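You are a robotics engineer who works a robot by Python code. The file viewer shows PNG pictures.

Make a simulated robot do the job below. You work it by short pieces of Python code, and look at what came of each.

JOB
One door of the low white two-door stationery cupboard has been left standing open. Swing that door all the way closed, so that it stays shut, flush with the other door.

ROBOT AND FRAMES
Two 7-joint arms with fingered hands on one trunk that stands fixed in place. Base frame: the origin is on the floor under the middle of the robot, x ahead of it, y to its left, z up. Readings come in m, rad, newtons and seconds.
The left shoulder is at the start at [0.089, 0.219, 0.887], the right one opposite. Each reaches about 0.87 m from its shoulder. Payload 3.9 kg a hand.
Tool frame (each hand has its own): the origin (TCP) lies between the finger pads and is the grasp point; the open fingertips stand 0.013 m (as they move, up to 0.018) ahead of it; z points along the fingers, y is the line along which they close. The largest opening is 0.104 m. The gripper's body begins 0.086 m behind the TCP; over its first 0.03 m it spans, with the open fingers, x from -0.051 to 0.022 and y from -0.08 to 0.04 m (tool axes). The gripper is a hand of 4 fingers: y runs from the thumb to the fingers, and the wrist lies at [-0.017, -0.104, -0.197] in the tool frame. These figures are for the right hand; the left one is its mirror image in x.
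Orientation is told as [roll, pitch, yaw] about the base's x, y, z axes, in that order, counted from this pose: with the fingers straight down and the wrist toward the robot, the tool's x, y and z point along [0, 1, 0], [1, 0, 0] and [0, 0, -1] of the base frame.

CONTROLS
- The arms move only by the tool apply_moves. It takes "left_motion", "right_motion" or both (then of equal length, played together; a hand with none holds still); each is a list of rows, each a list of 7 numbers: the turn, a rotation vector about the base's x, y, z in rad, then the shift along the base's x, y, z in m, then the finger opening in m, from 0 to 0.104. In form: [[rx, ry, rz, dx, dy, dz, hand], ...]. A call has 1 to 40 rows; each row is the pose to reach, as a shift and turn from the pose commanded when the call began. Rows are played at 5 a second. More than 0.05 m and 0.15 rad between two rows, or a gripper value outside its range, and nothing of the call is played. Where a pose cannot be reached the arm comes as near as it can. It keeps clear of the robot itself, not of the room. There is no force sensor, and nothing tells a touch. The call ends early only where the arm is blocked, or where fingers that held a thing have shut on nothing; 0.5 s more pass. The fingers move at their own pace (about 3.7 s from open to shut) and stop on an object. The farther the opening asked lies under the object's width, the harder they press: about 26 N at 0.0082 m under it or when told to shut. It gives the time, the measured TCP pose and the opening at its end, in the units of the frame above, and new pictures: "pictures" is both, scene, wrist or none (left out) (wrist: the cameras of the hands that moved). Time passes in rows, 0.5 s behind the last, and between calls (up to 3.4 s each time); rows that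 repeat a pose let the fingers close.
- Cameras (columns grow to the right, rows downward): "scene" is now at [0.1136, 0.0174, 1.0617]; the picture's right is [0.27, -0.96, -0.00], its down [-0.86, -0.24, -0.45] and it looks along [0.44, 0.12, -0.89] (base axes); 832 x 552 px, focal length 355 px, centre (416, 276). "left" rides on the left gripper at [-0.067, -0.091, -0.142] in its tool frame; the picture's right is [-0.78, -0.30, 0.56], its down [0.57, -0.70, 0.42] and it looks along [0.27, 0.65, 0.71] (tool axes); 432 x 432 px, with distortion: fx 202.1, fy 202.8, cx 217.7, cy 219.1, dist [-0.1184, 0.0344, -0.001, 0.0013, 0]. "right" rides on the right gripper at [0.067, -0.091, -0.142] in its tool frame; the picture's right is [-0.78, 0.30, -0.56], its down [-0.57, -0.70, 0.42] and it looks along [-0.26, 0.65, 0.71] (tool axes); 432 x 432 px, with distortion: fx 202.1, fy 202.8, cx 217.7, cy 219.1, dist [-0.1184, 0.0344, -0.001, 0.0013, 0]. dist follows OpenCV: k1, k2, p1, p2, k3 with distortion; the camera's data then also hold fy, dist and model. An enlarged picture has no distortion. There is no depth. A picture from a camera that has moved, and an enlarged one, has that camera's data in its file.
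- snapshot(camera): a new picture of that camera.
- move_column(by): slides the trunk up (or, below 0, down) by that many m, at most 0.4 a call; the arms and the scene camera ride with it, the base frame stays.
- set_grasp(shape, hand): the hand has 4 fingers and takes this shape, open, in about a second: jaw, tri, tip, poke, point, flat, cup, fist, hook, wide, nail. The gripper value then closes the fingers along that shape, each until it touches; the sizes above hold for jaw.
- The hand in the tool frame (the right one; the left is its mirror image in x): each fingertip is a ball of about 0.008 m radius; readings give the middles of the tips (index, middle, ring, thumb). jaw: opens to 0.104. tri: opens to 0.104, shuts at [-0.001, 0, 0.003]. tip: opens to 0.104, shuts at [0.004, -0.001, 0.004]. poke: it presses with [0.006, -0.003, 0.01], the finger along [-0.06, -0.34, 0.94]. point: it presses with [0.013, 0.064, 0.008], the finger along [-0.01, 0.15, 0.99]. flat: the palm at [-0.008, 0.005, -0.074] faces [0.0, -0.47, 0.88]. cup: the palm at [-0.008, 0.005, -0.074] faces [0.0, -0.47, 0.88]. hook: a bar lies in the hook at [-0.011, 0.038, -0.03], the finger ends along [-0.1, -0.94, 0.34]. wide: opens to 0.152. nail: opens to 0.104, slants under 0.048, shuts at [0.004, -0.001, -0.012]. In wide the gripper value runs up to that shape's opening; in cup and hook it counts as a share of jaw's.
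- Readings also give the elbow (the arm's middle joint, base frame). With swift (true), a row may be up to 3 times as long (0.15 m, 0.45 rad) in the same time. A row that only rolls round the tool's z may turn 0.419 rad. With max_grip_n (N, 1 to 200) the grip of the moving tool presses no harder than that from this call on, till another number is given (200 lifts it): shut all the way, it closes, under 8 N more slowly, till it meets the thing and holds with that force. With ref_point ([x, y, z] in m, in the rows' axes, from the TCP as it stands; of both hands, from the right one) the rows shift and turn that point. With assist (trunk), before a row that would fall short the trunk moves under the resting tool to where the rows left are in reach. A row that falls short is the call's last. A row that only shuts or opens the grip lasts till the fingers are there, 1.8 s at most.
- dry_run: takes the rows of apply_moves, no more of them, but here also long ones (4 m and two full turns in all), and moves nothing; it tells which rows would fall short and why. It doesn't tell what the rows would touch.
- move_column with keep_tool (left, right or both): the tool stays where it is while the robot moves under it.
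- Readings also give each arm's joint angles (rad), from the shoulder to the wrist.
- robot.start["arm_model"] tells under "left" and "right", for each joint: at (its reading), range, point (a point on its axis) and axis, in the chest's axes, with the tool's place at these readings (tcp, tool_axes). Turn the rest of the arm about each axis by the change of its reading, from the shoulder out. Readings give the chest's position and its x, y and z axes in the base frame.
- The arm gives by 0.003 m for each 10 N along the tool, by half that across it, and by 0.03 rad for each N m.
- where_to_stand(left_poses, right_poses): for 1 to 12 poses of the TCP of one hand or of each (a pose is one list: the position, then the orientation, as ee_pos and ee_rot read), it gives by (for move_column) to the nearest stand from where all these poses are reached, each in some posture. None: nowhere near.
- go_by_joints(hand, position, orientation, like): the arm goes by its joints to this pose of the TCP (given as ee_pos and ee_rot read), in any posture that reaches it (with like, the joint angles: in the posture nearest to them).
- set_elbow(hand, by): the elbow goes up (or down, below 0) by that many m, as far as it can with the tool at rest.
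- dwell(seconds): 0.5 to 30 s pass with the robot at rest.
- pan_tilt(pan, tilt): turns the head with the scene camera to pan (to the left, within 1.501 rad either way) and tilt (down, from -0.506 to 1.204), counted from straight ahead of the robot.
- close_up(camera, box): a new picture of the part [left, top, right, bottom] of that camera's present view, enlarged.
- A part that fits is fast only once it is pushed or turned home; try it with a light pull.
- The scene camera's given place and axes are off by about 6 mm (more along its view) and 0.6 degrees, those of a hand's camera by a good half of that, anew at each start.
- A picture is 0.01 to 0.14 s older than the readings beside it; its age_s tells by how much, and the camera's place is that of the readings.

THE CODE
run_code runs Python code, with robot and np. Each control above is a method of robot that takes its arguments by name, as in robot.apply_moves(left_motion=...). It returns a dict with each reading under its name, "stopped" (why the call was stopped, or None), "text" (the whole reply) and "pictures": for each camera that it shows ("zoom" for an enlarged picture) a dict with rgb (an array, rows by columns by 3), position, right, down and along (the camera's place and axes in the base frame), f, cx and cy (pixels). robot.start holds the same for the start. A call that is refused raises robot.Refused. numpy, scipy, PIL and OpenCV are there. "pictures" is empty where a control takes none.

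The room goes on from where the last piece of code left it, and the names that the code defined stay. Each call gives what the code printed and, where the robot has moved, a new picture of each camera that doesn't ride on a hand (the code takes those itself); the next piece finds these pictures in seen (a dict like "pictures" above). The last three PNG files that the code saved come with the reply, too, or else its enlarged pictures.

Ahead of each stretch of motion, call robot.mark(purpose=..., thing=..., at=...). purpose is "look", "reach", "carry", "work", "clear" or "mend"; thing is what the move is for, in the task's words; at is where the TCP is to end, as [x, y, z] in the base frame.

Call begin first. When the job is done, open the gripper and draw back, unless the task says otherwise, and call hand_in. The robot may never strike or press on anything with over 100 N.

Request:
begin()

```text
The code runs in /workdir/runs/start0.
t: 0.0
left_ee_pos: [0.5976, 0.1076, 0.8354]
left_ee_rot: [-0.001, 0.0, -0.001]
left_finger_gap: 0.1036
left_shape: jaw
left_fingertips: [[-0.0119, 0.0584, 0.0033], [0.0111, 0.0604, 0.0037], [0.0351, 0.0601, -0.0005], [0.0005, -0.0602, 0.0011]]
left_joint angles: [1.206, 0.948, -0.738, 1.991, 1.023, -1.696, 1.103]
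left_elbow: [0.3247, 0.3911, 0.8717]
right_ee_pos: [0.5164, -0.319, 0.8278]
right_ee_rot: [0.002, 0.0, -0.004]
right_finger_gap: 0.1039
right_shape: jaw
right_fingertips: [[0.0126, 0.0584, 0.0033], [-0.0111, 0.0595, 0.0043], [-0.0354, 0.0592, 0.0002], [0.0003, -0.0599, 0.0007]]
right_joint angles: [0.593, 1.96, -0.314, 2.264, 1.588, -1.068, 0.817]
right_elbow: [0.0955, -0.4912, 0.989]
trunk travel left (down, up): [-0.328, 0.612]
chest position: [0.0007, -0.0005, 0.8741]
chest axes: [[1.0, 0.0, -0.0002], [0.0, 1.0, 0.0001], [0.0002, -0.0001, 1.0]]
head pan, tilt: [0.269, 1.1]
at 0 s; pictures: scene
```

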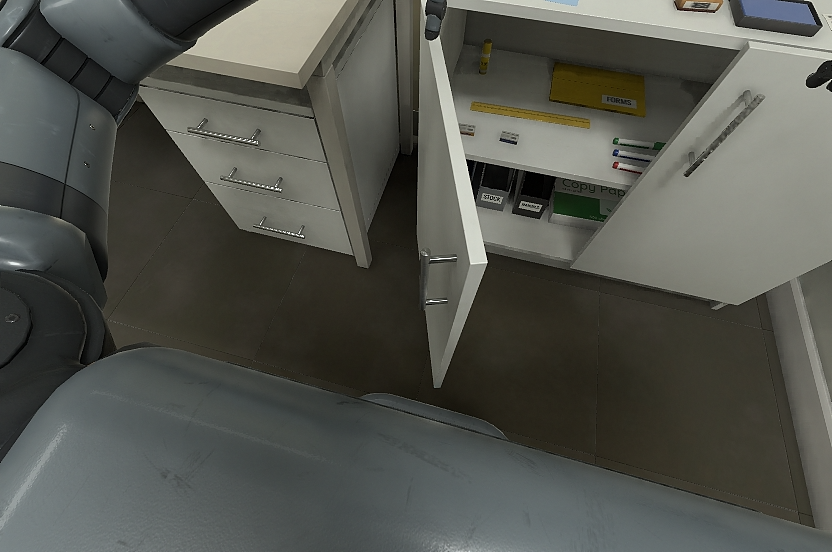

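```python
from PIL import Image
import json
print({k:(v if k not in('pictures','text') else None) for k,v in robot.start.items()})
s0=robot.start['pictures']['scene']
print({k:v for k,v in s0.items() if k!='rgb'})
L=robot.snapshot(camera='left')['pictures']['left']
R=robot.snapshot(camera='right')['pictures']['right']
for n,p in (('L',L),('R',R)):
    print({k:v for k,v in p.items() if k!='rgb'})
    Image.fromarray(p['rgb']).resize((864,864),Image.LANCZOS).save(n+'0.png')
Image.fromarray(s0['rgb']).resize((1664,1104),Image.LANCZOS).save('s0.png')
```

```text
{'stopped': None, 'text': None, 't': 0.0, 'left_ee_pos': [0.5976, 0.1076, 0.8354], 'left_ee_rot': [-0.001, 0.0, -0.001], 'left_finger_gap': 0.1036, 'left_shape': 'jaw', 'left_fingertips': [[-0.0119, 0.0584, 0.0033], [0.0111, 0.0604, 0.0037], [0.0351, 0.0601, -0.0005], [0.0005, -0.0602, 0.0011]], 'left_joint angles': [1.206, 0.948, -0.738, 1.991, 1.023, -1.696, 1.103], 'left_elbow': [0.3247, 0.3911, 0.8717], 'right_ee_pos': [0.5164, -0.319, 0.8278], 'right_ee_rot': [0.002, 0.0, -0.004], 'right_finger_gap': 0.1039, 'right_shape': 'jaw', 'right_fingertips': [[0.0126, 0.0584, 0.0033], [-0.0111, 0.0595, 0.0043], [-0.0354, 0.0592, 0.0002], [0.0003, -0.0599, 0.0007]], 'right_joint angles': [0.593, 1.96, -0.314, 2.264, 1.588, -1.068, 0.817], 'right_elbow': [0.0955, -0.4912, 0.989], 'trunk travel left (down, up)': [-0.328, 0.612], 'chest position': [0.0007, -0.0005, 0.8741], 'chest axes': [[1.0, 0.0, -0.0002], [0.0, 1.0, 0.0001], [0.0002, -0.0001, 1.0]], 'head pan, tilt': [0.269, 1.1], 'pictures': None, 'arm_model': {'left': {'at': [1.2062, 0.94702, -0.73827, 1.99194, 1.02241, -1.69698, 1.1027], 'range': [[-1.15192, 2.96706], [-0.40143, 2.56563], [-2.56563, 2.56563], [0.03491, 2.51327], [-2.86234, 2.86234], [-2.00713, 2.00713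], [-3.00197, 3.00197]], 'point': [[0.0699, 0.1536, 0.0001], [0.0891, 0.2192, 0.0127], [0.1537, 0.2765, 0.0046], [0.3238, 0.39, -0.0035], [0.3826, 0.3031, 0.0387], [0.4918, 0.1257, 0.1575], [0.5249, 0.1257, 0.1135]], 'axis': [[0.0, -0.9554, -0.2955], [0.3565, -0.276, 0.8926], [-0.7454, -0.66, 0.0936], [0.1767, -0.331, -0.9269], [-0.2819, 0.8853, -0.3699], [-0.7126, -0.4513, -0.5371], [-0.6019, -0.0001, 0.7986]], 'slides': [False, False, False, False, False, False, False], 'tcp': [0.5963, 0.1089, -0.0391], 'tool_axes': [[-0.0002, 1.0, 0.0], [1.0, 0.0002, 0.0001], [0.0001, 0.0, -1.0]]}, 'right': {'at': [0.59254, 1.95966, -0.31364, 2.26404, 1.58877, -1.06779, 0.81751], 'range': [[-1.15192, 2.96706], [-0.40143, 2.56563], [-2.56563, 2.56563], [0.03491, 2.51327], [-2.86234, 2.86234], [-2.00713, 2.00713], [-3.00197, 3.00197]], 'point': [[0.0699, -0.1535, 0.0001], [0.0813, -0.222, 0.0034], [0.077, -0.3026, 0.0351], [0.0956, -0.4892, 0.117], [0.1968, -0.44, 0.128], [0.4111, -0.3346, 0.1495], [0.4442, -0.3346, 0.1056]], 'axis': [[0.0, -0.9553, 0.2956], [-0.8294, -0.1651, -0.5337], [-0.0496, -0.9298, 0.3647], [-0.2735, 0.3638, 0.8904], [0.7706, 0.6369, -0.0236], [0.5805, -0.6861, 0.4384], [0.6019, -0.001, -0.7986]], 'slides': [False, False, False, False, False, False, False], 'tcp': [0.5156, -0.3179, -0.047], 'tool_axes': [[0.0028, 1.0, 0.0009], [1.0, -0.0028, 0.0001], [0.0001, 0.0009, -1.0]]}}}
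{'position': array([0.1136, 0.0174, 1.0617]), 'right': array([ 2.655e-01, -9.641e-01, -1.000e-04]), 'down': array([-0.8594, -0.2366, -0.4533]), 'along': array([ 0.437 ,  0.1205, -0.8913]), 'f': 354.9, 'cx': 416.0, 'cy': 276.0, 'age_s': 0.085}
{'position': array([0.506 , 0.0415, 0.9781]), 'right': array([-0.2953, -0.7749, -0.5589]), 'down': array([-0.7013,  0.5731, -0.4241]), 'along': array([ 0.6489,  0.2667, -0.7126]), 'f': 202.1, 'cx': 217.7, 'cy': 219.1, 'fy': 202.8, 'dist': array([-0.1184,  0.0344, -0.001 ,  0.0013,  0.    ]), 'model': 'radial', 'age_s': 0.074}
{'position': array([ 0.4247, -0.2517,  0.9696]), 'right': array([ 0.2944, -0.778 ,  0.5549]), 'down': array([-0.7033, -0.5696, -0.4253]), 'along': array([ 0.647 , -0.265 , -0.7149]), 'f': 202.1, 'cx': 217.7, 'cy': 219.1, 'fy': 202.8, 'dist': array([-0.1184,  0.0344, -0.001 ,  0.0013,  0.    ]), 'model': 'radial', 'age_s': 0.097}
at 0 s; pictures: L0.png, R0.png, s0.png
```

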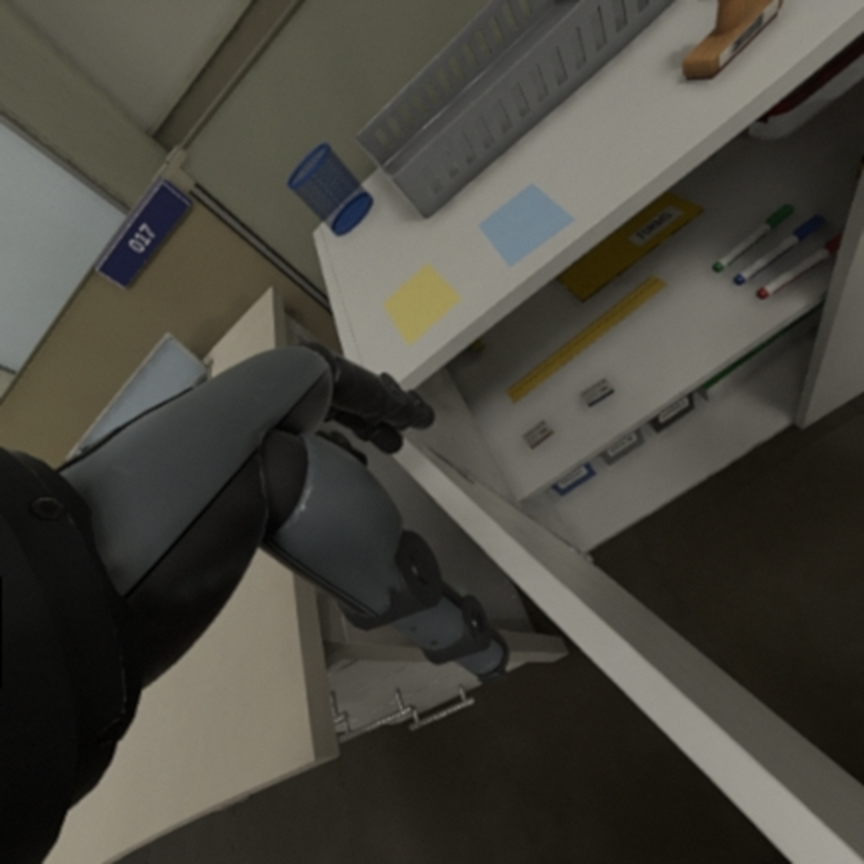

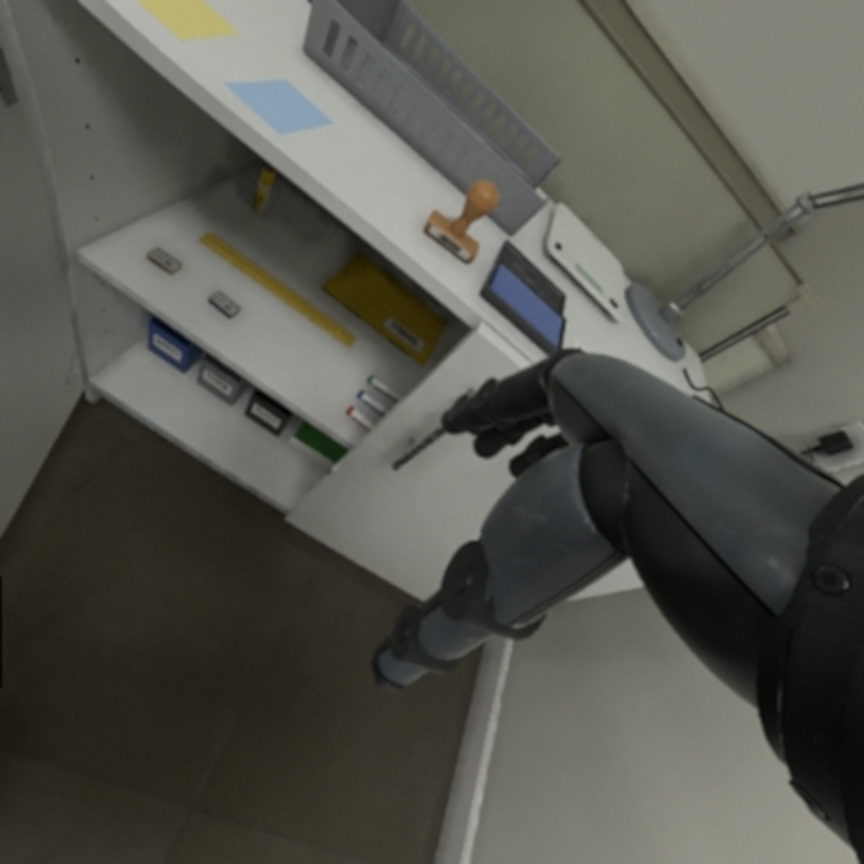

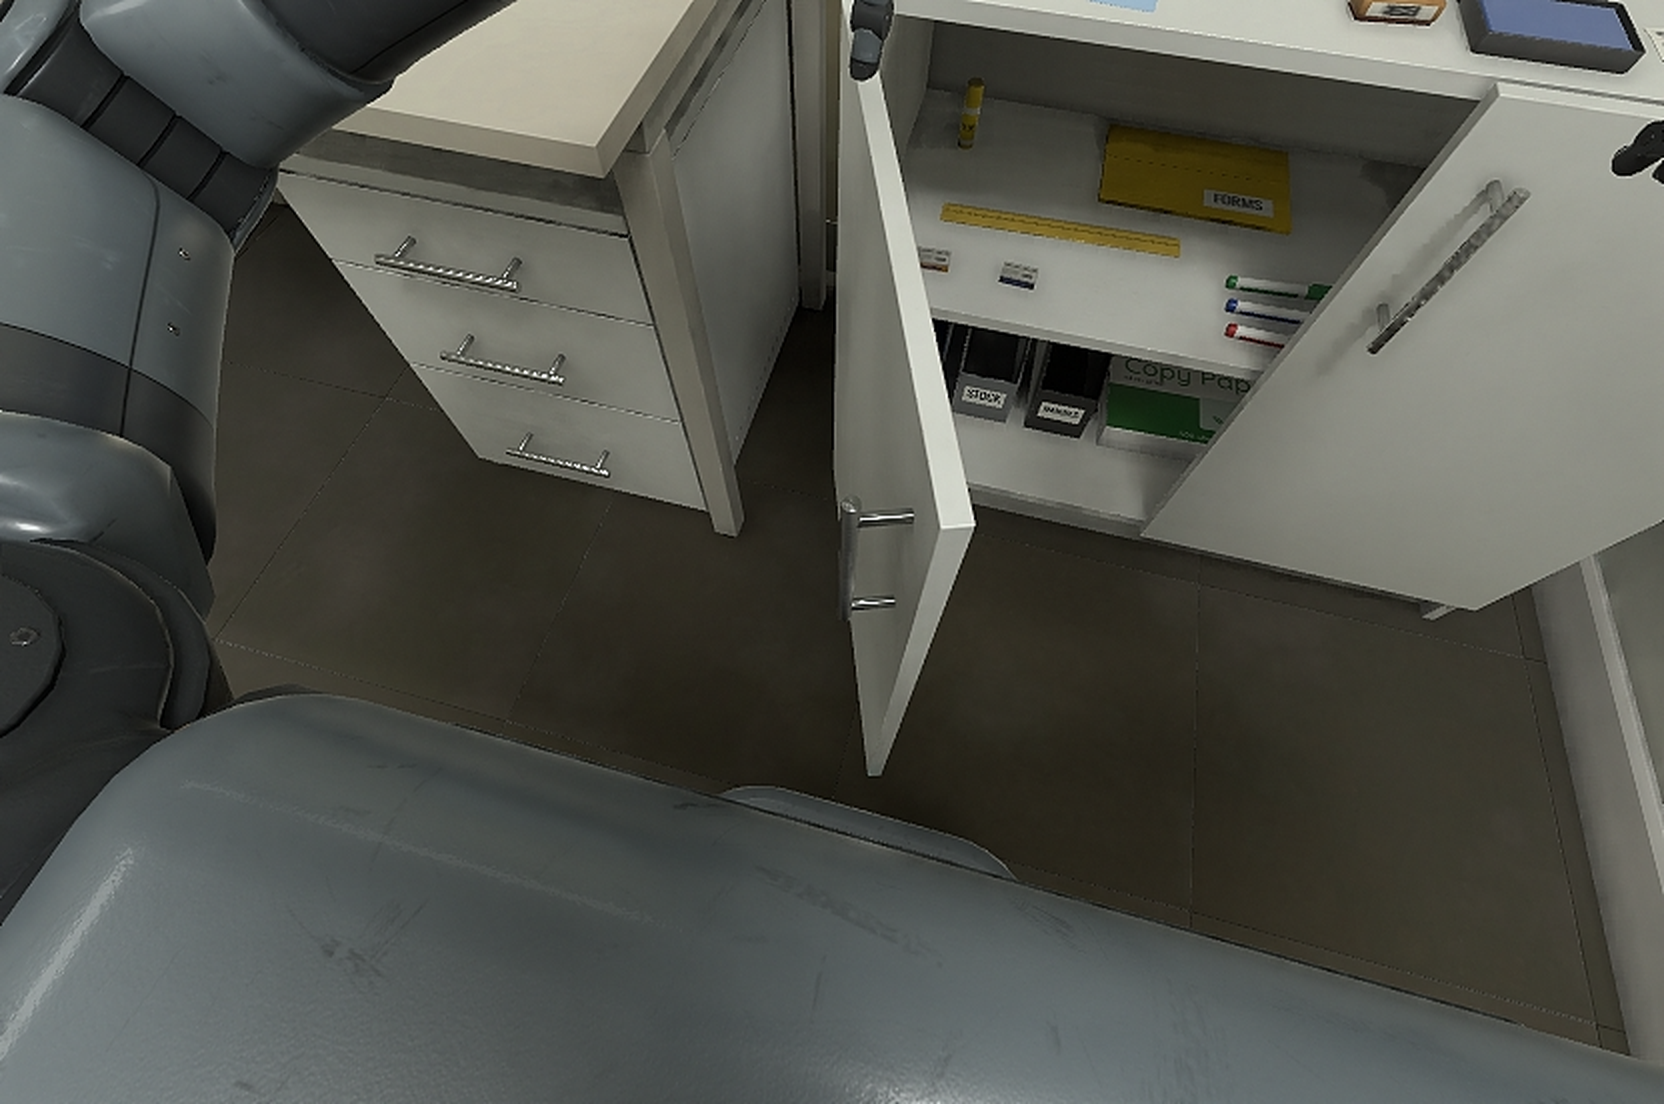

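```python
import cv2
def ray(p,u,v):
    if 'dist' in p and p.get('dist') is not None:
        K=np.array([[p['f'],0,p['cx']],[0,p['fy'],p['cy']],[0,0,1]])
        xy=cv2.undistortPointsIter(np.array([[[u,v]]],float),K,np.array(p['dist'],float),None,None,(3,100,1e-9))[0,0]
    else:
        xy=np.array([(u-p['cx'])/p['f'],(v-p['cy'])/p.get('fy',p['f'])])
    d=np.array(p['along'])+xy[0]*np.array(p['right'])+xy[1]*np.array(p['down'])
    return np.array(p['position']),d/np.linalg.norm(d)
def proj(p,X):
    d=np.array(X)-np.array(p['position'])
    c=np.array([d@p['right'],d@p['down'],d@p['along']])
    if 'dist' in p and p.get('dist') is not None:
        K=np.array([[p['f'],0,p['cx']],[0,p['fy'],p['cy']],[0,0,1]])
        return cv2.projectPoints(c.reshape(1,3),np.zeros(3),np.zeros(3),K,np.array(p['dist'],float))[0][0,0]
    return np.array([p['cx']+p['f']*c[0]/c[2],p['cy']+p.get('fy',p['f'])*c[1]/c[2]])
def tri(*rs):
    A=np.zeros((3,3));b=np.zeros(3)
    for o,d in rs:
        M=np.eye(3)-np.outer(d,d);A+=M;b+=M@o
    X=np.linalg.solve(A,b)
    return X.round(4),[round(float(np.linalg.norm(np.cross(X-o,d))),4) for o,d in rs]
def onz(r,z):
    o,d=r;return (o+d*(z-o[2])/d[2]).round(4)
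print('Rdoor TL',tri(ray(s0,750,42),ray(R,241,161.5)))
print('Rdoor BL',tri(ray(s0,571,267),ray(R,143,259),ray(L,401.5,214)))
print('ruler l',tri(ray(s0,471,106),ray(R,102,120),ray(L,255,197)))
print('blue note',tri(ray(s0,578,5),ray(R,140,67),ray(L,287,109.5)))
z1=robot.close_up(camera='scene',box=[380,200,560,400])['pictures']['zoom']
z2=robot.close_up(camera='scene',box=[660,0,832,190])['pictures']['zoom']
z3=robot.close_up(camera='left',box=[150,150,310,310])['pictures']['zoom']
for n,p in (('z1',z1),('z2',z2),('z3',z3)):
    print({k:v for k,v in p.items() if k!='rgb'},p['rgb'].shape)
    Image.fromarray(p['rgb']).save(n+'.png')
```

```text
Rdoor TL (array([ 0.8265, -0.3401,  0.7269]), [0.0021, 0.0021])
Rdoor BL (array([ 0.7832, -0.3311,  0.0454]), [0.0086, 0.0022, 0.0089])
ruler l (array([1.0037, 0.0959, 0.3944]), [0.008, 0.0045, 0.0123])
blue note (array([ 0.8158, -0.0658,  0.7522]), [0.0061, 0.0019, 0.0048])
{'position': array([0.1136, 0.0174, 1.0617]), 'right': array([ 2.655e-01, -9.641e-01, -1.000e-04]), 'down': array([-0.8594, -0.2366, -0.4533]), 'along': array([ 0.437 ,  0.1205, -0.8913]), 'f': 979.6, 'cx': 267.0, 'cy': 209.8, 'age_s': 0.085} (552, 832, 3)
{'position': array([0.1136, 0.0174, 1.0617]), 'right': array([ 2.655e-01, -9.641e-01, -1.000e-04]), 'down': array([-0.8594, -0.2366, -0.4533]), 'along': array([ 0.437 ,  0.1205, -0.8913]), 'f': 1031.2, 'cx': -376.6, 'cy': 801.9, 'age_s': 0.085} (552, 832, 3)
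{'position': array([0.506 , 0.0415, 0.9781]), 'right': array([-0.2953, -0.7749, -0.5589]), 'down': array([-0.7013,  0.5731, -0.4241]), 'along': array([ 0.6489,  0.2667, -0.7126]), 'f': 522.6, 'cx': 182.1, 'cy': 185.1, 'age_s': 0.074} (432, 432, 3)
at 0 s; pictures: z1.png, z2.png, z3.png
```

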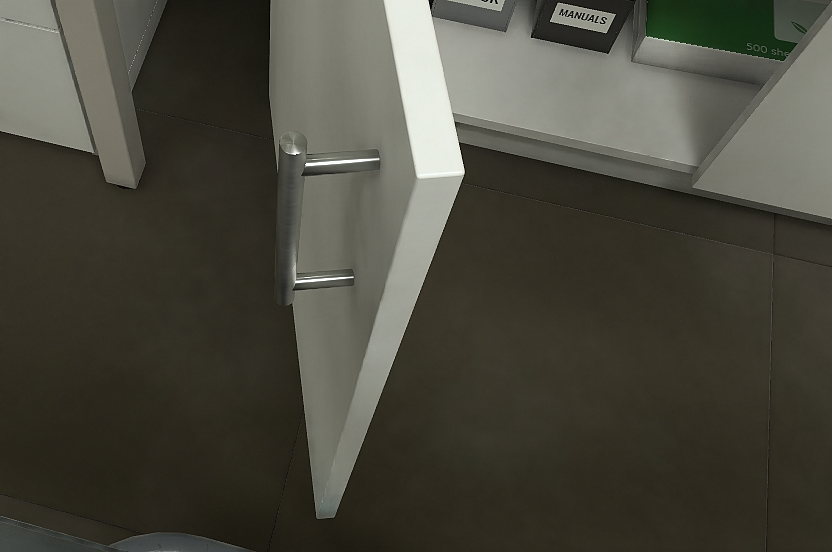

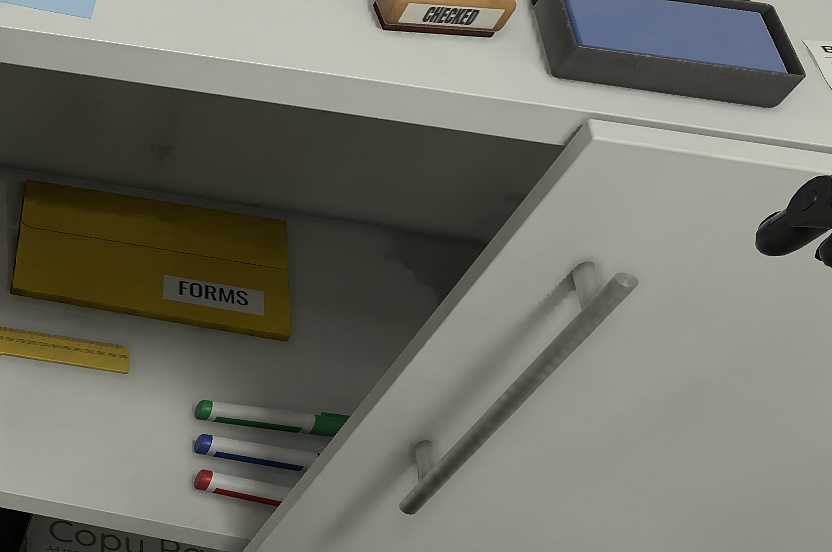

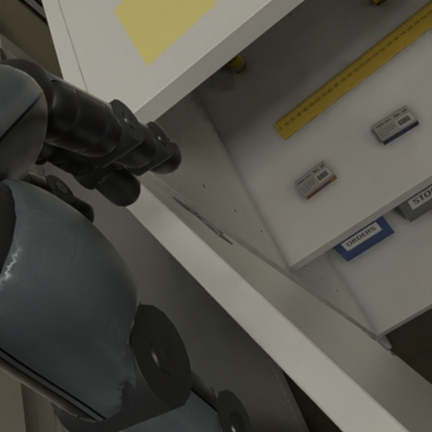

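```python
def zoom(cam,box,name=None,k=1):
    p=robot.close_up(camera=cam,box=box)['pictures']['zoom']
    if name:
        im=Image.fromarray(p['rgb'])
        if k!=1: im=im.resize((im.width*k,im.height*k),Image.LANCZOS)
        im.save(name+'.png')
    return p
r1=zoom('right',[190,80,310,200],'r1',2)
r2=zoom('right',[110,170,230,290],'r2',2)
r3=zoom('right',[0,0,220,220],'r3',2)
```

```text
at 0 s; pictures: r1.png, r2.png, r3.png
```

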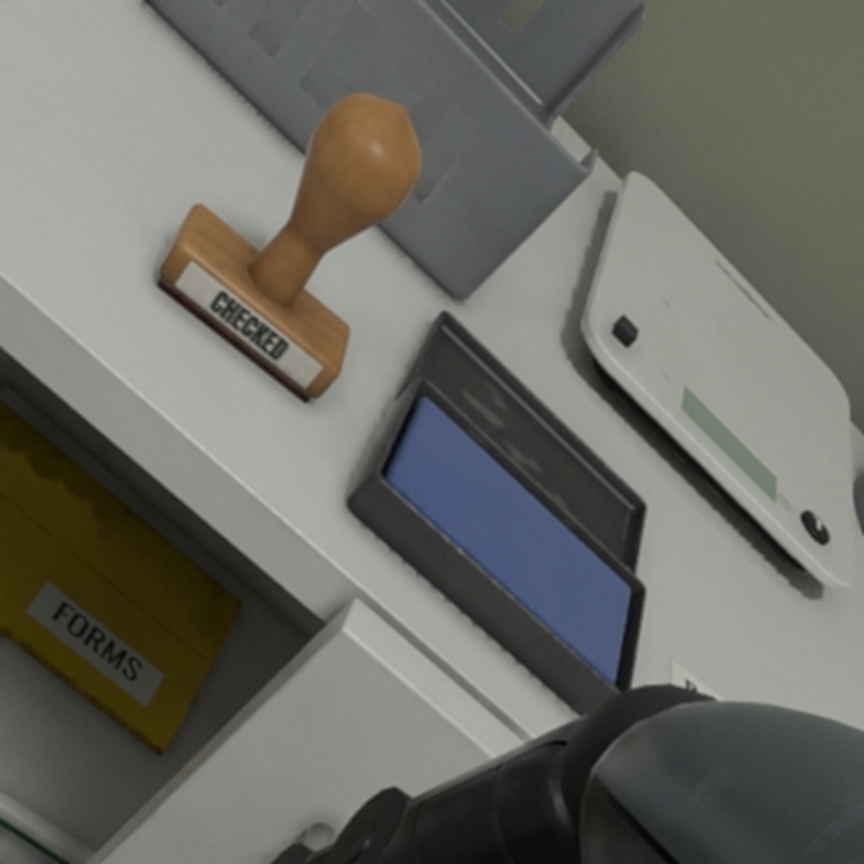

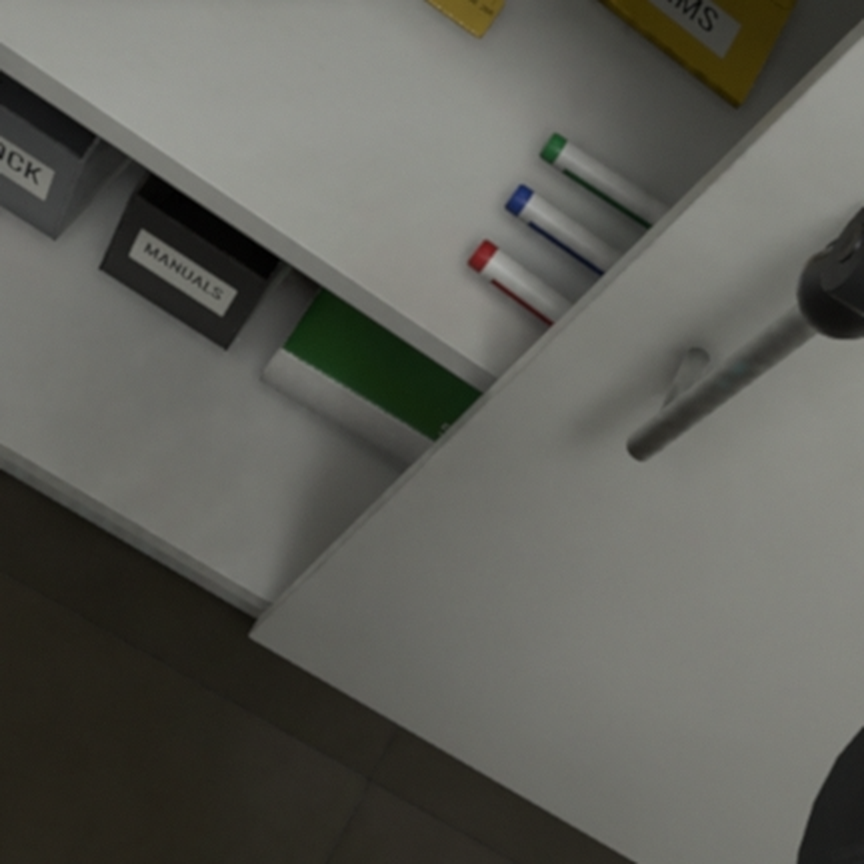

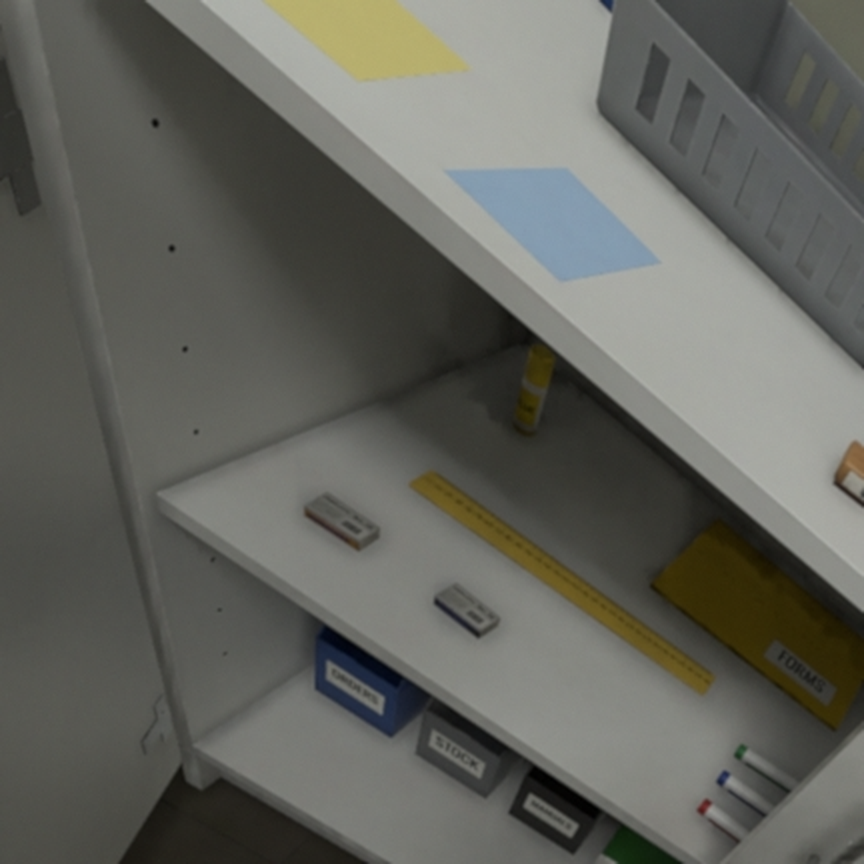

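```python
l1=zoom('left',[190,0,432,242],'l1',2)
l2=zoom('left',[212,180,432,400],'l2',2)
z4=zoom('scene',[400,0,680,190],'z4',2)
```

```text
at 0 s; pictures: l1.png, l2.png, z4.png
```

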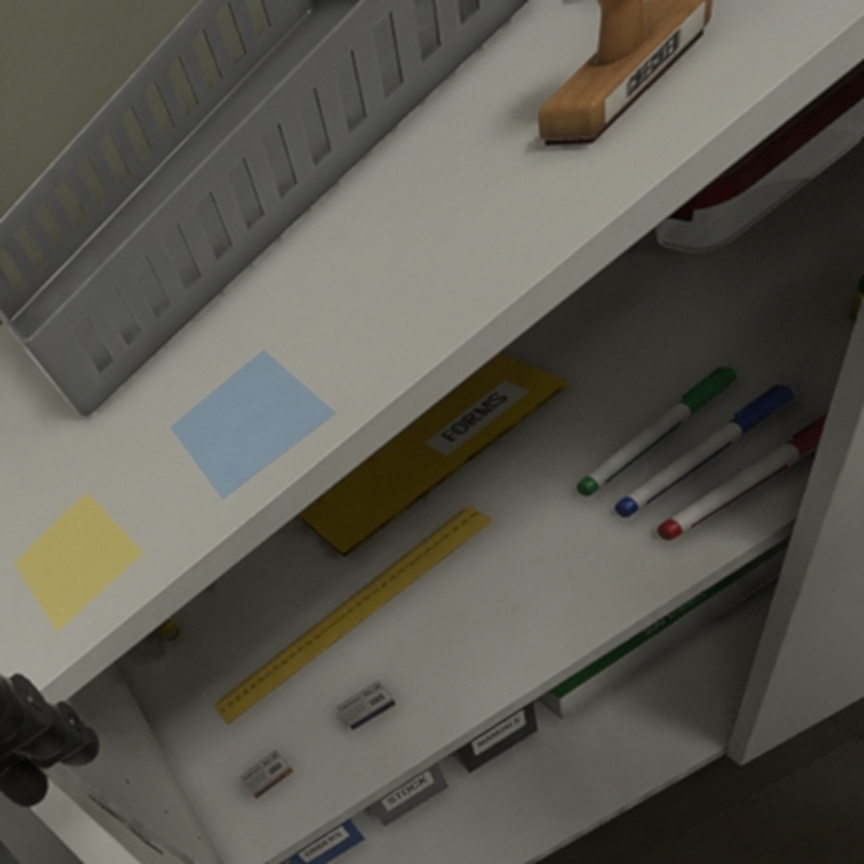

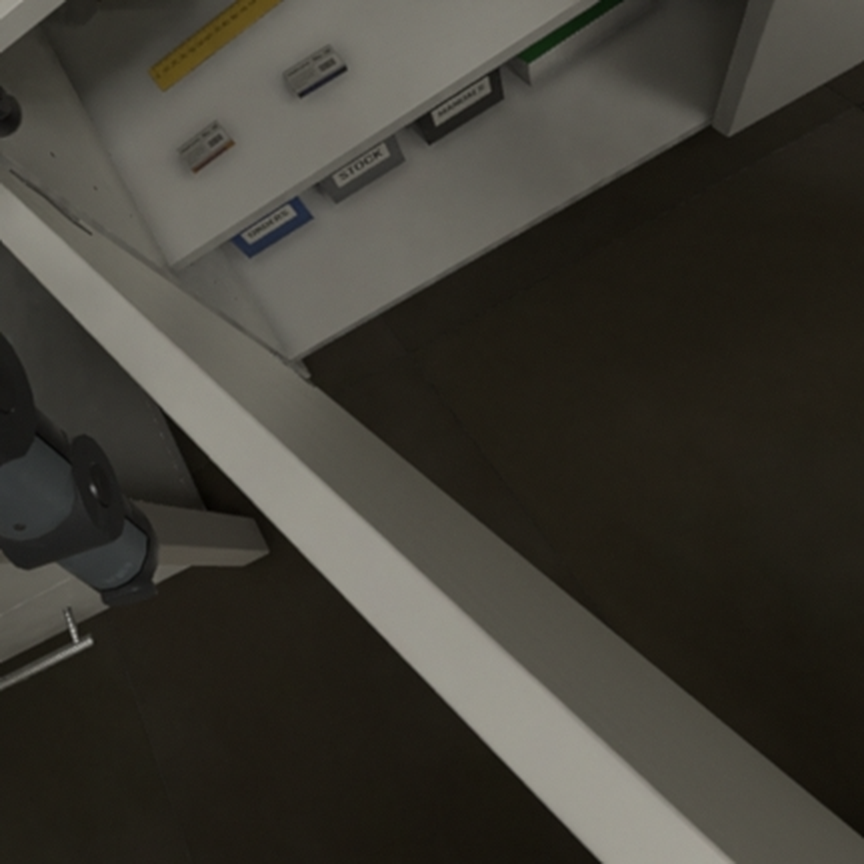

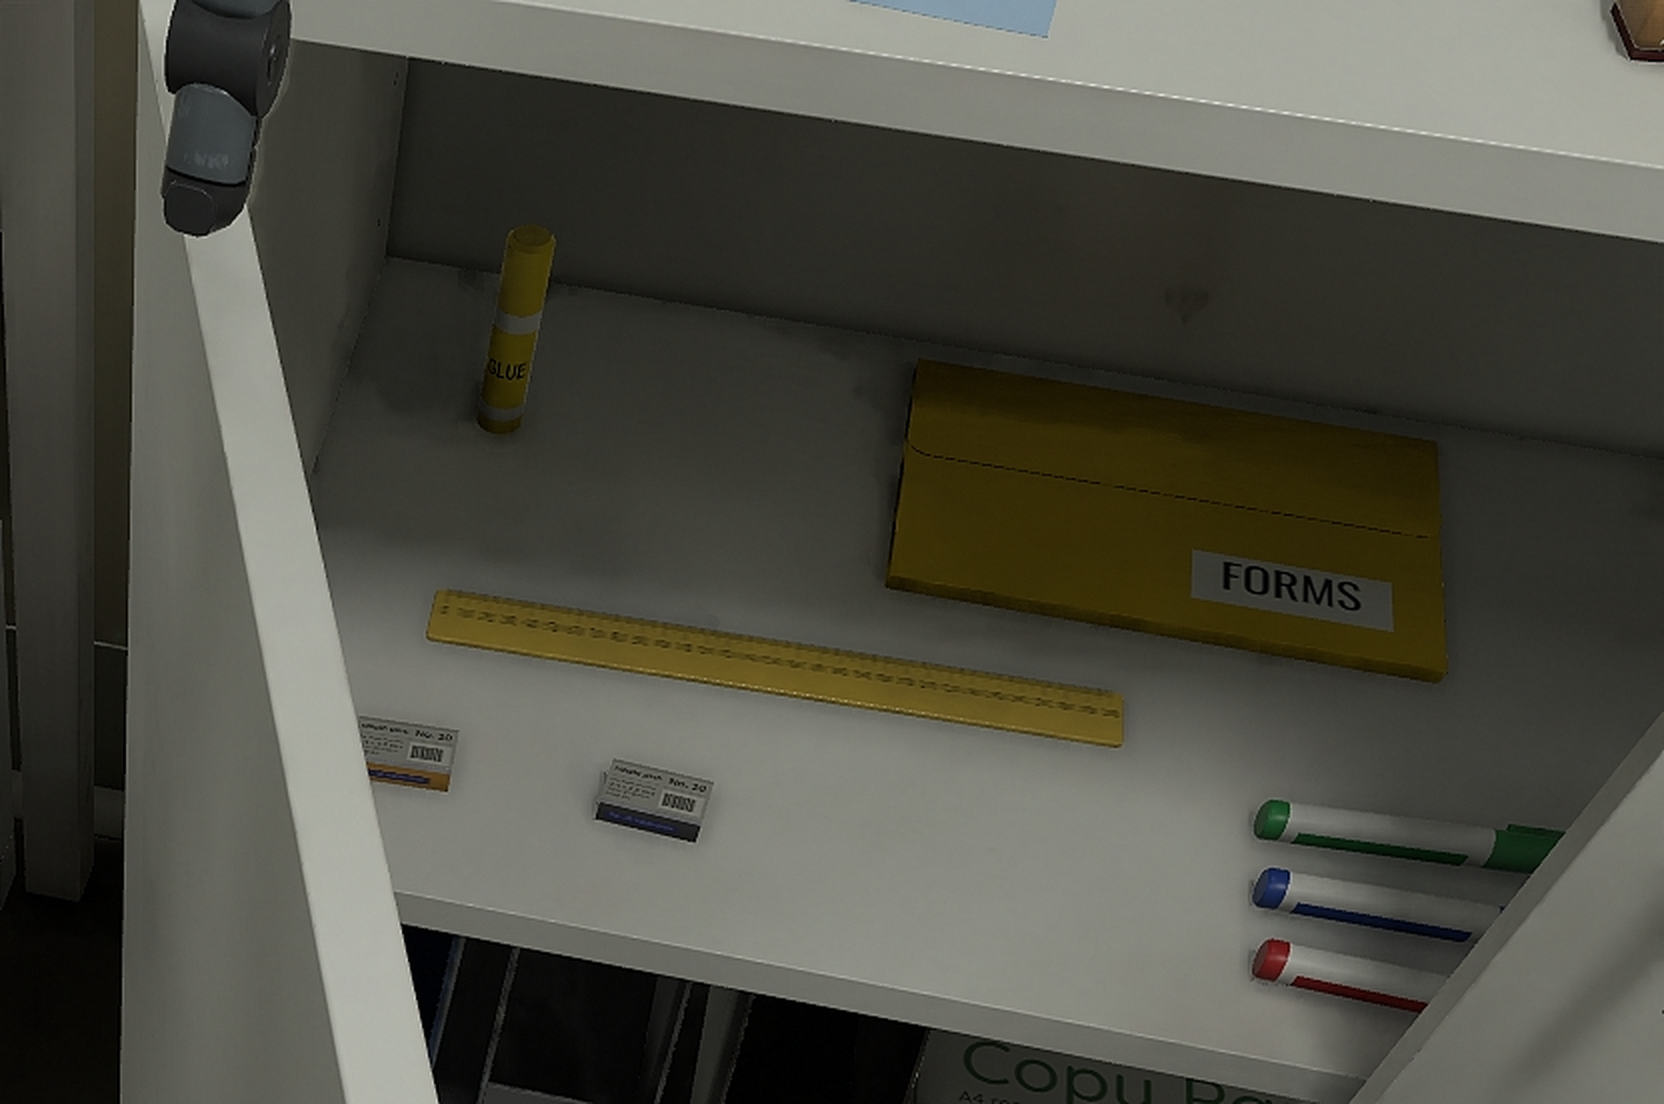

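```python
from scipy.optimize import least_squares
from scipy.spatial.transform import Rotation as Rot
V={'z1':(z1,1,0),'z2':(z2,1,0),'z4':(z4,2,0),'s0':(s0,2,0),'l1':(l1,2,1),'l2':(l2,2,1),'z3':(z3,1,1),'r1':(r1,2,2),'r2':(r2,2,2),'r3':(r3,2,2),'L':(L,2,1),'R':(R,2,2)}
obs={
'bFR':[('z4',1047,37),('l1',335,412),('r3',561,281)],
'bFL':[('l1',223,498),('r3',444,170)],
'bBL':[('l1',171,428),('r3',567,168)],
'bBR':[('l1',265,350),('r3',662,262)],
'yFR':[('l1',142,551),('r3',359,80)],
'yBR':[('l1',88,492),('r3',469,70)],
'ruL':[('z4',427,639),('l1',228,724),('r3',410,486)],
'ruR':[('z4',1122,746),('l1',490,521),('r3',704,694),('r2',481,38)],
'fold':[('z4',1443,682),('r3',836,729),('r2',738,107),('l1',567,383)],
'red':[('z4',1271,960),('l1',669,529),('r2',483,256)],
'green':[('z4',1272,820),('l1',587,486),('r2',554,148)],
'RBL':[('z1',692,187),('l1',742,765),('l2',727,137),('r2',249,635)],
'RTL':[('z2',594,139),('r1',343,627)],
'RTLb':[('z2',589,119),('r1',356,599)],
'ink':[('z2',553,77),('r1',348,505)],
'stamp':[('z2',384,30),('r1',158,285),('l1',592,143)],
'hb':[('z2',408,507),('r2',638,449)],
'mR':[('z1',609,53),('r2',226,349),('l2',504,98)],
'mL':[('z1',531,38),('r2',100,268),('l2',430,145)],
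'leg':[('z1',137,188),('l2',269,553)],
}
names=list(obs)
def cray(c,v,u,w):
    p,k,i=V[v]; o,d=ray(p,u/k,w/k)
    return o+c[i,:3],Rot.from_rotvec(c[i,3:]).apply(d)
c0=np.zeros((3,6))
X0=np.array([tri(*[cray(c0,*o) for o in obs[n]])[0] for n in names])
def res(x):
    c=x[:18].reshape(3,6);X=x[18:].reshape(-1,3);r=[]
    for n,P in zip(names,X):
        for o in obs[n]:
            a,d=cray(c,*o);q=(P-a)/np.linalg.norm(P-a);r+=list(np.cross(q,d)/0.002)
    for i,s in enumerate((1,.6,.6)):
        r+=list(c[i,:3]/(0.005*s))+list(c[i,3:]/(0.008*s))
    D=dict(zip(names,X))
    r+=list((D['RBL']-D['RTL'])[:2]/0.001)
    zs=np.array([D[k][2] for k in('bFR','bFL','bBL','bBR','yFR','yBR','ink','stamp')]);r+=list((zs-zs.mean())/0.001)
    return np.array(r)
sol=least_squares(res,np.r_[c0.ravel(),X0.ravel()],loss='soft_l1')
C=sol.x[:18].reshape(3,6);print(C.round(4),sol.cost)
D=dict(zip(names,sol.x[18:].reshape(-1,3)))
for n,a in zip(names,X0):print(n,a,D[n].round(4))
zt=D['RTL'][2];zb=D['RBL'][2]
print('free top outer',onz(cray(C,'z1',416,177),zt),'inner',onz(cray(C,'z1',464,174),zt))
print('free bot outer',onz(cray(C,'z1',316,519),zb),'inner',onz(cray(C,'z1',335,518),zb))
for o in [('z1',384,0),('z4',345,1104),('z4',186,240),('l2',603,864),('l2',0,240)]:print('outer top',onz(cray(C,*o),zt))
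for o in [('z1',429,0),('z4',437,1104),('z4',248,210),('l2',729,864),('l2',0,185)]:print('inner top',onz(cray(C,*o),zt))
print('R door BR',onz(cray(C,'s0',1476,609),zb),'Rtop',onz(cray(C,'z2',832,172),zt))
ztop=D['bFR'][2]
for o in [('z4',400,0),('z4',1664,167),('z2',832,143),('l1',40,688),('l1',864,15)]:print('top front edge',onz(cray(C,*o),ztop))
```

```text
[[-0.0031 -0.0013  0.0012 -0.0056 -0.0123 -0.0065]
 [-0.0007 -0.0006  0.0002  0.001   0.0037 -0.0003]
 [ 0.002   0.0011 -0.0006 -0.0023  0.0011  0.0007]] 5.987988592801203
bFR [ 0.8161 -0.0659  0.7512] [ 0.8104 -0.0688  0.7571]
bFL [ 0.8164 -0.0027  0.7579] [ 0.8152 -0.0032  0.7572]
bBL [ 0.9094 -0.0101  0.7575] [ 0.9071 -0.0107  0.757 ]
bBR [ 0.9033 -0.0765  0.758 ] [ 0.9013 -0.0768  0.7573]
yFR [0.8265 0.0472 0.7581] [0.8257 0.0466 0.7572]
yBR [0.9149 0.0534 0.7587] [0.9144 0.0529 0.7573]
ruL [0.9823 0.0959 0.3986] [0.9662 0.0875 0.4182]
ruR [ 0.9948 -0.2289  0.4014] [ 0.9801 -0.229   0.4186]
fold [ 1.0778 -0.3736  0.4056] [ 1.0601 -0.3698  0.424 ]
red [ 0.8628 -0.2935  0.4115] [ 0.8526 -0.2923  0.4275]
green [ 0.9509 -0.2936  0.4106] [ 0.9381 -0.2923  0.4276]
RBL [ 0.7822 -0.3314  0.0439] [ 0.7735 -0.328   0.0673]
RTL [ 0.8124 -0.3392  0.7256] [ 0.7734 -0.3282  0.7527]
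RTLb [ 0.8319 -0.3396  0.7252] [ 0.7894 -0.3283  0.7531]
ink [ 0.8609 -0.3207  0.7314] [ 0.8204 -0.312   0.7572]
stamp [ 0.8487 -0.2257  0.7515] [ 0.8433 -0.2269  0.7573]
hb [ 0.7546 -0.3807  0.5075] [ 0.7298 -0.372   0.5415]
mR [ 0.9438 -0.2098  0.0527] [ 0.9274 -0.2098  0.0855]
mL [ 0.9453 -0.112   0.048 ] [ 0.9284 -0.1151  0.0819]
leg [ 0.6477  0.3356 -0.0574] [6.354e-01 3.151e-01 3.000e-04]
free top outer [0.2948 0.0067 0.7527] inner [ 0.3007 -0.01    0.7527]
free bot outer [0.2954 0.007  0.0673] inner [ 0.3012 -0.0108  0.0673]
outer top [0.3719 0.0348 0.7527]
outer top [0.3854 0.0401 0.7527]
outer top [0.6576 0.1402 0.7527]
outer top [0.4637 0.0707 0.7527]
outer top [0.6774 0.1498 0.7527]
inner top [0.3768 0.0173 0.7527]
inner top [0.3901 0.0229 0.7527]
inner top [0.6753 0.1279 0.7527]
inner top [0.4591 0.0507 0.7527]
inner top [0.7022 0.1408 0.7527]
R door BR [ 0.7792 -0.8343  0.0673] Rtop [ 0.7764 -0.4417  0.7527]
top front edge [0.7795 0.1087 0.7571]
top front edge [ 0.79   -0.2315  0.7571]
top front edge [ 0.7942 -0.4418  0.7571]
top front edge [0.7884 0.1352 0.7571]
top front edge [ 0.7888 -0.2912  0.7571]
at 0 s; pictures: none, as the robot has not moved
```

```python
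print('desk corner',onz(cray(C,'s0',597,148),0.74),onz(cray(C,'s0',597,148),0.72),'floor left',onz(cray(C,'s0',220,640),0),onz(cray(C,'s0',250,260),0))
H=np.array([0.770,0.181]);TH0=np.radians(69.8)
R0=np.array([[0,1,0],[1,0,0],[0,0,-1.]]).T
def Rw(yaw,pitch): return Rot.from_euler('xyz',[0,pitch,yaw])
def doorpt(th,r,off,z):
    return np.r_[H+r*np.array([-np.sin(th),-np.cos(th)])+off*np.array([-np.cos(th),np.sin(th)]),z]
def tcp_for(P,rw,tip): return P-rw.apply(R0@tip)
def rows_from(poses,p0,r0,g=0.104):
    return [list(map(float,np.r_[(r*r0.inv()).as_rotvec(),p-p0,g])) for p,r in poses]
def ori(th):
    s=th/TH0
    return Rw(np.radians(-5-43*s),np.radians(3+12*s))
tip=np.array([0.0,0.104,-0.02]);RR=0.32;ZZ=0.69
p0=np.array(robot.start['left_ee_pos']);r0=Rot.from_euler('xyz',robot.start['left_ee_rot'])
pre=tcp_for(doorpt(TH0,RR,0.04,ZZ),ori(TH0),tip)
poses=[(np.r_[pre[:2],0.80],ori(TH0)),(pre,ori(TH0))]
for th in np.linspace(TH0,0,10): poses.append((tcp_for(doorpt(th,RR,0.008,ZZ),ori(th),tip),ori(th)))
for p,r in poses: print(p.round(3),'wrist',(p+r.apply(R0@[0.017,-0.104,-0.197])).round(3),'cam',(p+r.apply(R0@[-0.067,-0.091,-0.142])).round(3))
print(robot.dry_run(left_motion=rows_from(poses,p0,r0)))
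```

```text
desk corner [0.5487 0.3077 0.74  ] [0.5758 0.3257 0.72  ] floor left [0.2436 1.04   0.    ] [0.9992 1.5284 0.    ]
[0.385 0.187 0.8  ] wrist [0.365 0.235 1.017] cam [0.301 0.18  0.961]
[0.385 0.187 0.698] wrist [0.365 0.235 0.915] cam [0.301 0.18  0.858]
[0.396 0.157 0.698] wrist [0.376 0.205 0.915] cam [0.312 0.15  0.858]
[0.407 0.11  0.695] wrist [0.378 0.16  0.911] cam [0.321 0.099 0.855]
[0.423 0.067 0.693] wrist [0.387 0.117 0.907] cam [0.335 0.05  0.851]
[0.444 0.025 0.69 ] wrist [0.4   0.075 0.903] cam [0.355 0.004 0.847]
[ 0.471 -0.012  0.688] wrist [0.418 0.036 0.899] cam [ 0.381 -0.039  0.843]
[ 0.502 -0.046  0.685] wrist [0.441 0.    0.895] cam [ 0.411 -0.079  0.839]
[ 0.537 -0.075  0.683] wrist [ 0.467 -0.033  0.891] cam [ 0.445 -0.114  0.835]
[ 0.575 -0.099  0.68 ] wrist [ 0.498 -0.061  0.887] cam [ 0.484 -0.144  0.831]
[ 0.615 -0.117  0.678] wrist [ 0.531 -0.085  0.882] cam [ 0.525 -0.17   0.826]
[ 0.657 -0.13   0.675] wrist [ 0.566 -0.105  0.878] cam [ 0.569 -0.189  0.822]
{'stopped': None, 'text': 'left hand would fall short: row 6, 7, 8, 9, 10, 11, 12 (row 6: joint 1, 2 at its end (1 is at the shoulder); short by 0.019 m and 0.035 rad; another posture of the arm reaches the last pose; with assist the robot looks for a place from which the rows are in reach)\nleft fingertips at the last pose, as now bent (base frame): [[0.714, -0.146, 0.67], [0.717, -0.123, 0.669], [0.719, -0.099, 0.673], [0.597, -0.123, 0.678]]', 'left hand would fall short': 'row 6, 7, 8, 9, 10, 11, 12 (row 6: joint 1, 2 at its end (1 is at the shoulder); short by 0.019 m and 0.035 rad; another posture of the arm reaches the last pose; with assist the robot looks for a place from which the rows are in reach)', 'left fingertips at the last pose, as now bent (base frame)': [[0.714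, -0.146, 0.67], [0.717, -0.123, 0.669], [0.719, -0.099, 0.673], [0.597, -0.123, 0.678]], 'pictures': {}}
at 0 s; pictures: scene
```

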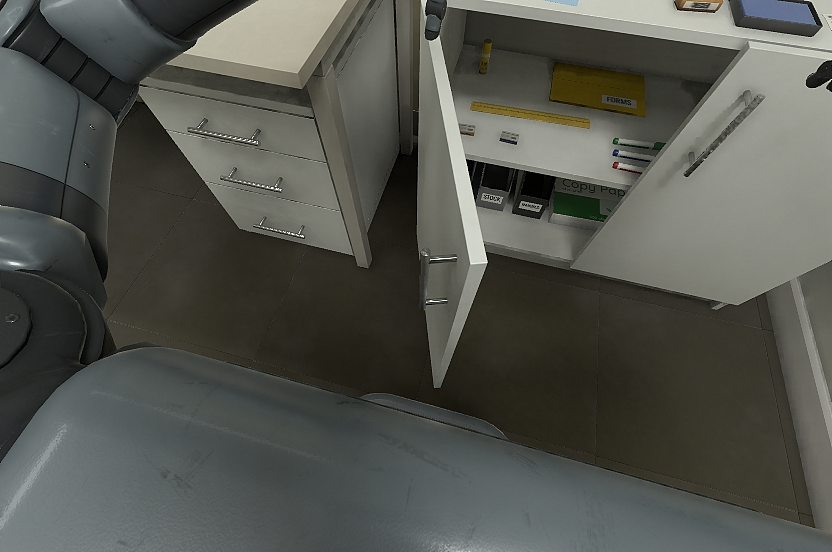

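```python
def plan(RR,y0,y1,pi0,pi1,ZZ=0.69,n=10,tip=tip):
    o=lambda th:Rw(np.radians(y1+(y0-y1)*th/TH0),np.radians(pi1+(pi0-pi1)*th/TH0))
    pre=tcp_for(doorpt(TH0,RR,0.04,ZZ),o(TH0),tip)
    poses=[(np.r_[pre[:2],0.80],o(TH0)),(pre,o(TH0))]
    for th in np.linspace(TH0,0,n): poses.append((tcp_for(doorpt(th,RR,0.008,ZZ),o(th),tip),o(th)))
    poses.append((poses[-1][0]+[0.012,0,0],poses[-1][1]))
    return poses
for RR in (0.28,0.32):
  for y0,y1 in ((-48,-20),(-35,-20),(-25,-15),(-35,-5)):
    for pi0,pi1 in ((15,3),(0,0),(0,-15)):
        t=robot.dry_run(left_motion=rows_from(plan(RR,y0,y1,pi0,pi1),p0,r0))['text'].split('\n')[0]
        print(RR,y0,y1,pi0,pi1,t[:170])
```

```text
0.28 -48 -20 15 3 every row is in reach
0.28 -48 -20 0 0 left hand would fall short: row 7, 8, 9, 10, 11, 12, 13 (row 7: joint 1, 2 at its end (1 is at the shoulder); short by 0.024 m and 0.035 rad; another posture of the arm r
0.28 -48 -20 0 -15 left hand would fall short: row 7, 8, 9, 10, 11, 12, 13 (row 7: joint 1, 2 at its end (1 is at the shoulder); short by 0.021 m and 0.035 rad; another posture of the arm r
0.28 -35 -20 15 3 left hand would fall short: row 2 (row 2: joint 4 at its end (1 is at the shoulder); short by 0.064 m and 0.0 rad; another posture of the arm reaches the last pose; with 
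0.28 -35 -20 0 0 left hand would fall short: row 1, 2, 3, 4 (row 1: joint 4 at its end (1 is at the shoulder); short by 0.047 m and 0.14 rad; another posture of the arm reaches the last p
0.28 -35 -20 0 -15 left hand would fall short: row 1, 2, 3, 4, 5 (row 1: joint 4 at its end (1 is at the shoulder); short by 0.047 m and 0.14 rad; another posture of the arm reaches the las
0.28 -25 -15 15 3 left hand would fall short: row 1, 2, 3, 4 (row 1: joint 4 at its end (1 is at the shoulder); short by 0.007 m and 0.017 rad; another posture of the arm reaches the last 
0.28 -25 -15 0 0 left hand would fall short: row 1, 2, 3, 4, 5 (row 1: joint 4 at its end (1 is at the shoulder); short by 0.059 m and 0.122 rad; another posture of the arm reaches the la
0.28 -25 -15 0 -15 left hand would fall short: row 1, 2, 3, 4, 5 (row 1: joint 4 at its end (1 is at the shoulder); short by 0.059 m and 0.122 rad; another posture of the arm reaches the la
0.28 -35 -5 15 3 left hand would fall short: row 2 (row 2: joint 4 at its end (1 is at the shoulder); short by 0.064 m and 0.0 rad; another posture of the arm reaches the last pose; with 
0.28 -35 -5 0 0 left hand would fall short: row 1, 2, 3, 4 (row 1: joint 4 at its end (1 is at the shoulder); short by 0.047 m and 0.14 rad; another posture of the arm reaches the last p
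0.28 -35 -5 0 -15 left hand would fall short: row 1, 2, 3, 4, 5 (row 1: joint 4 at its end (1 is at the shoulder); short by 0.047 m and 0.14 rad; another posture of the arm reaches the las
0.32 -48 -20 15 3 left hand would fall short: row 6, 7, 8, 9, 10, 11, 12, 13 (row 6: joint 1, 2 at its end (1 is at the shoulder); short by 0.013 m and 0.017 rad; another posture of the ar
0.32 -48 -20 0 0 left hand would fall short: row 1, 2, 3, 4, 5 (row 1: joint 4 at its end (1 is at the shoulder); short by 0.056 m and 0.209 rad; another posture of the arm reaches the la
0.32 -48 -20 0 -15 left hand would fall short: row 1, 2, 3, 4, 5, 6 (row 1: joint 4 at its end (1 is at the shoulder); short by 0.056 m and 0.209 rad; another posture of the arm reaches the
0.32 -35 -20 15 3 left hand would fall short: row 1, 2, 3, 4, 5 (row 1: joint 4, 6 at its end (1 is at the shoulder); short by 0.036 m and 0.105 rad; another posture of the arm reaches the
0.32 -35 -20 0 0 left hand would fall short: row 1, 2, 3, 4, 5 (row 1: joint 4, 6 at its end (1 is at the shoulder); short by 0.081 m and 0.209 rad; another posture of the arm reaches the
0.32 -35 -20 0 -15 left hand would fall short: row 1, 2, 3, 4, 5, 6 (row 1: joint 4, 6 at its end (1 is at the shoulder); short by 0.081 m and 0.209 rad; another posture of the arm reaches 
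0.32 -25 -15 15 3 left hand would fall short: row 1, 2, 3, 4, 5 (row 1: joint 4, 6 at its end (1 is at the shoulder); short by 0.055 m and 0.122 rad; another posture of the arm reaches the
0.32 -25 -15 0 0 left hand would fall short: row 1, 2, 3, 4, 5 (row 1: joint 4, 6 at its end (1 is at the shoulder); short by 0.094 m and 0.175 rad; another posture of the arm reaches the
0.32 -25 -15 0 -15 left hand would fall short: row 1, 2, 3, 4, 5, 6 (row 1: joint 4, 6 at its end (1 is at the shoulder); short by 0.094 m and 0.175 rad; another posture of the arm reaches 
0.32 -35 -5 15 3 left hand would fall short: row 1, 2, 3, 4, 5 (row 1: joint 4, 6 at its end (1 is at the shoulder); short by 0.036 m and 0.105 rad; another posture of the arm reaches the
0.32 -35 -5 0 0 left hand would fall short: row 1, 2, 3, 4, 5, 6 (row 1: joint 4, 6 at its end (1 is at the shoulder); short by 0.081 m and 0.209 rad; another posture of the arm reaches 
0.32 -35 -5 0 -15 left hand would fall short: row 1, 2, 3, 4, 5, 6 (row 1: joint 4, 6 at its end (1 is at the shoulder); short by 0.081 m and 0.209 rad; another posture of the arm reaches
at 0 s; pictures: scene
```

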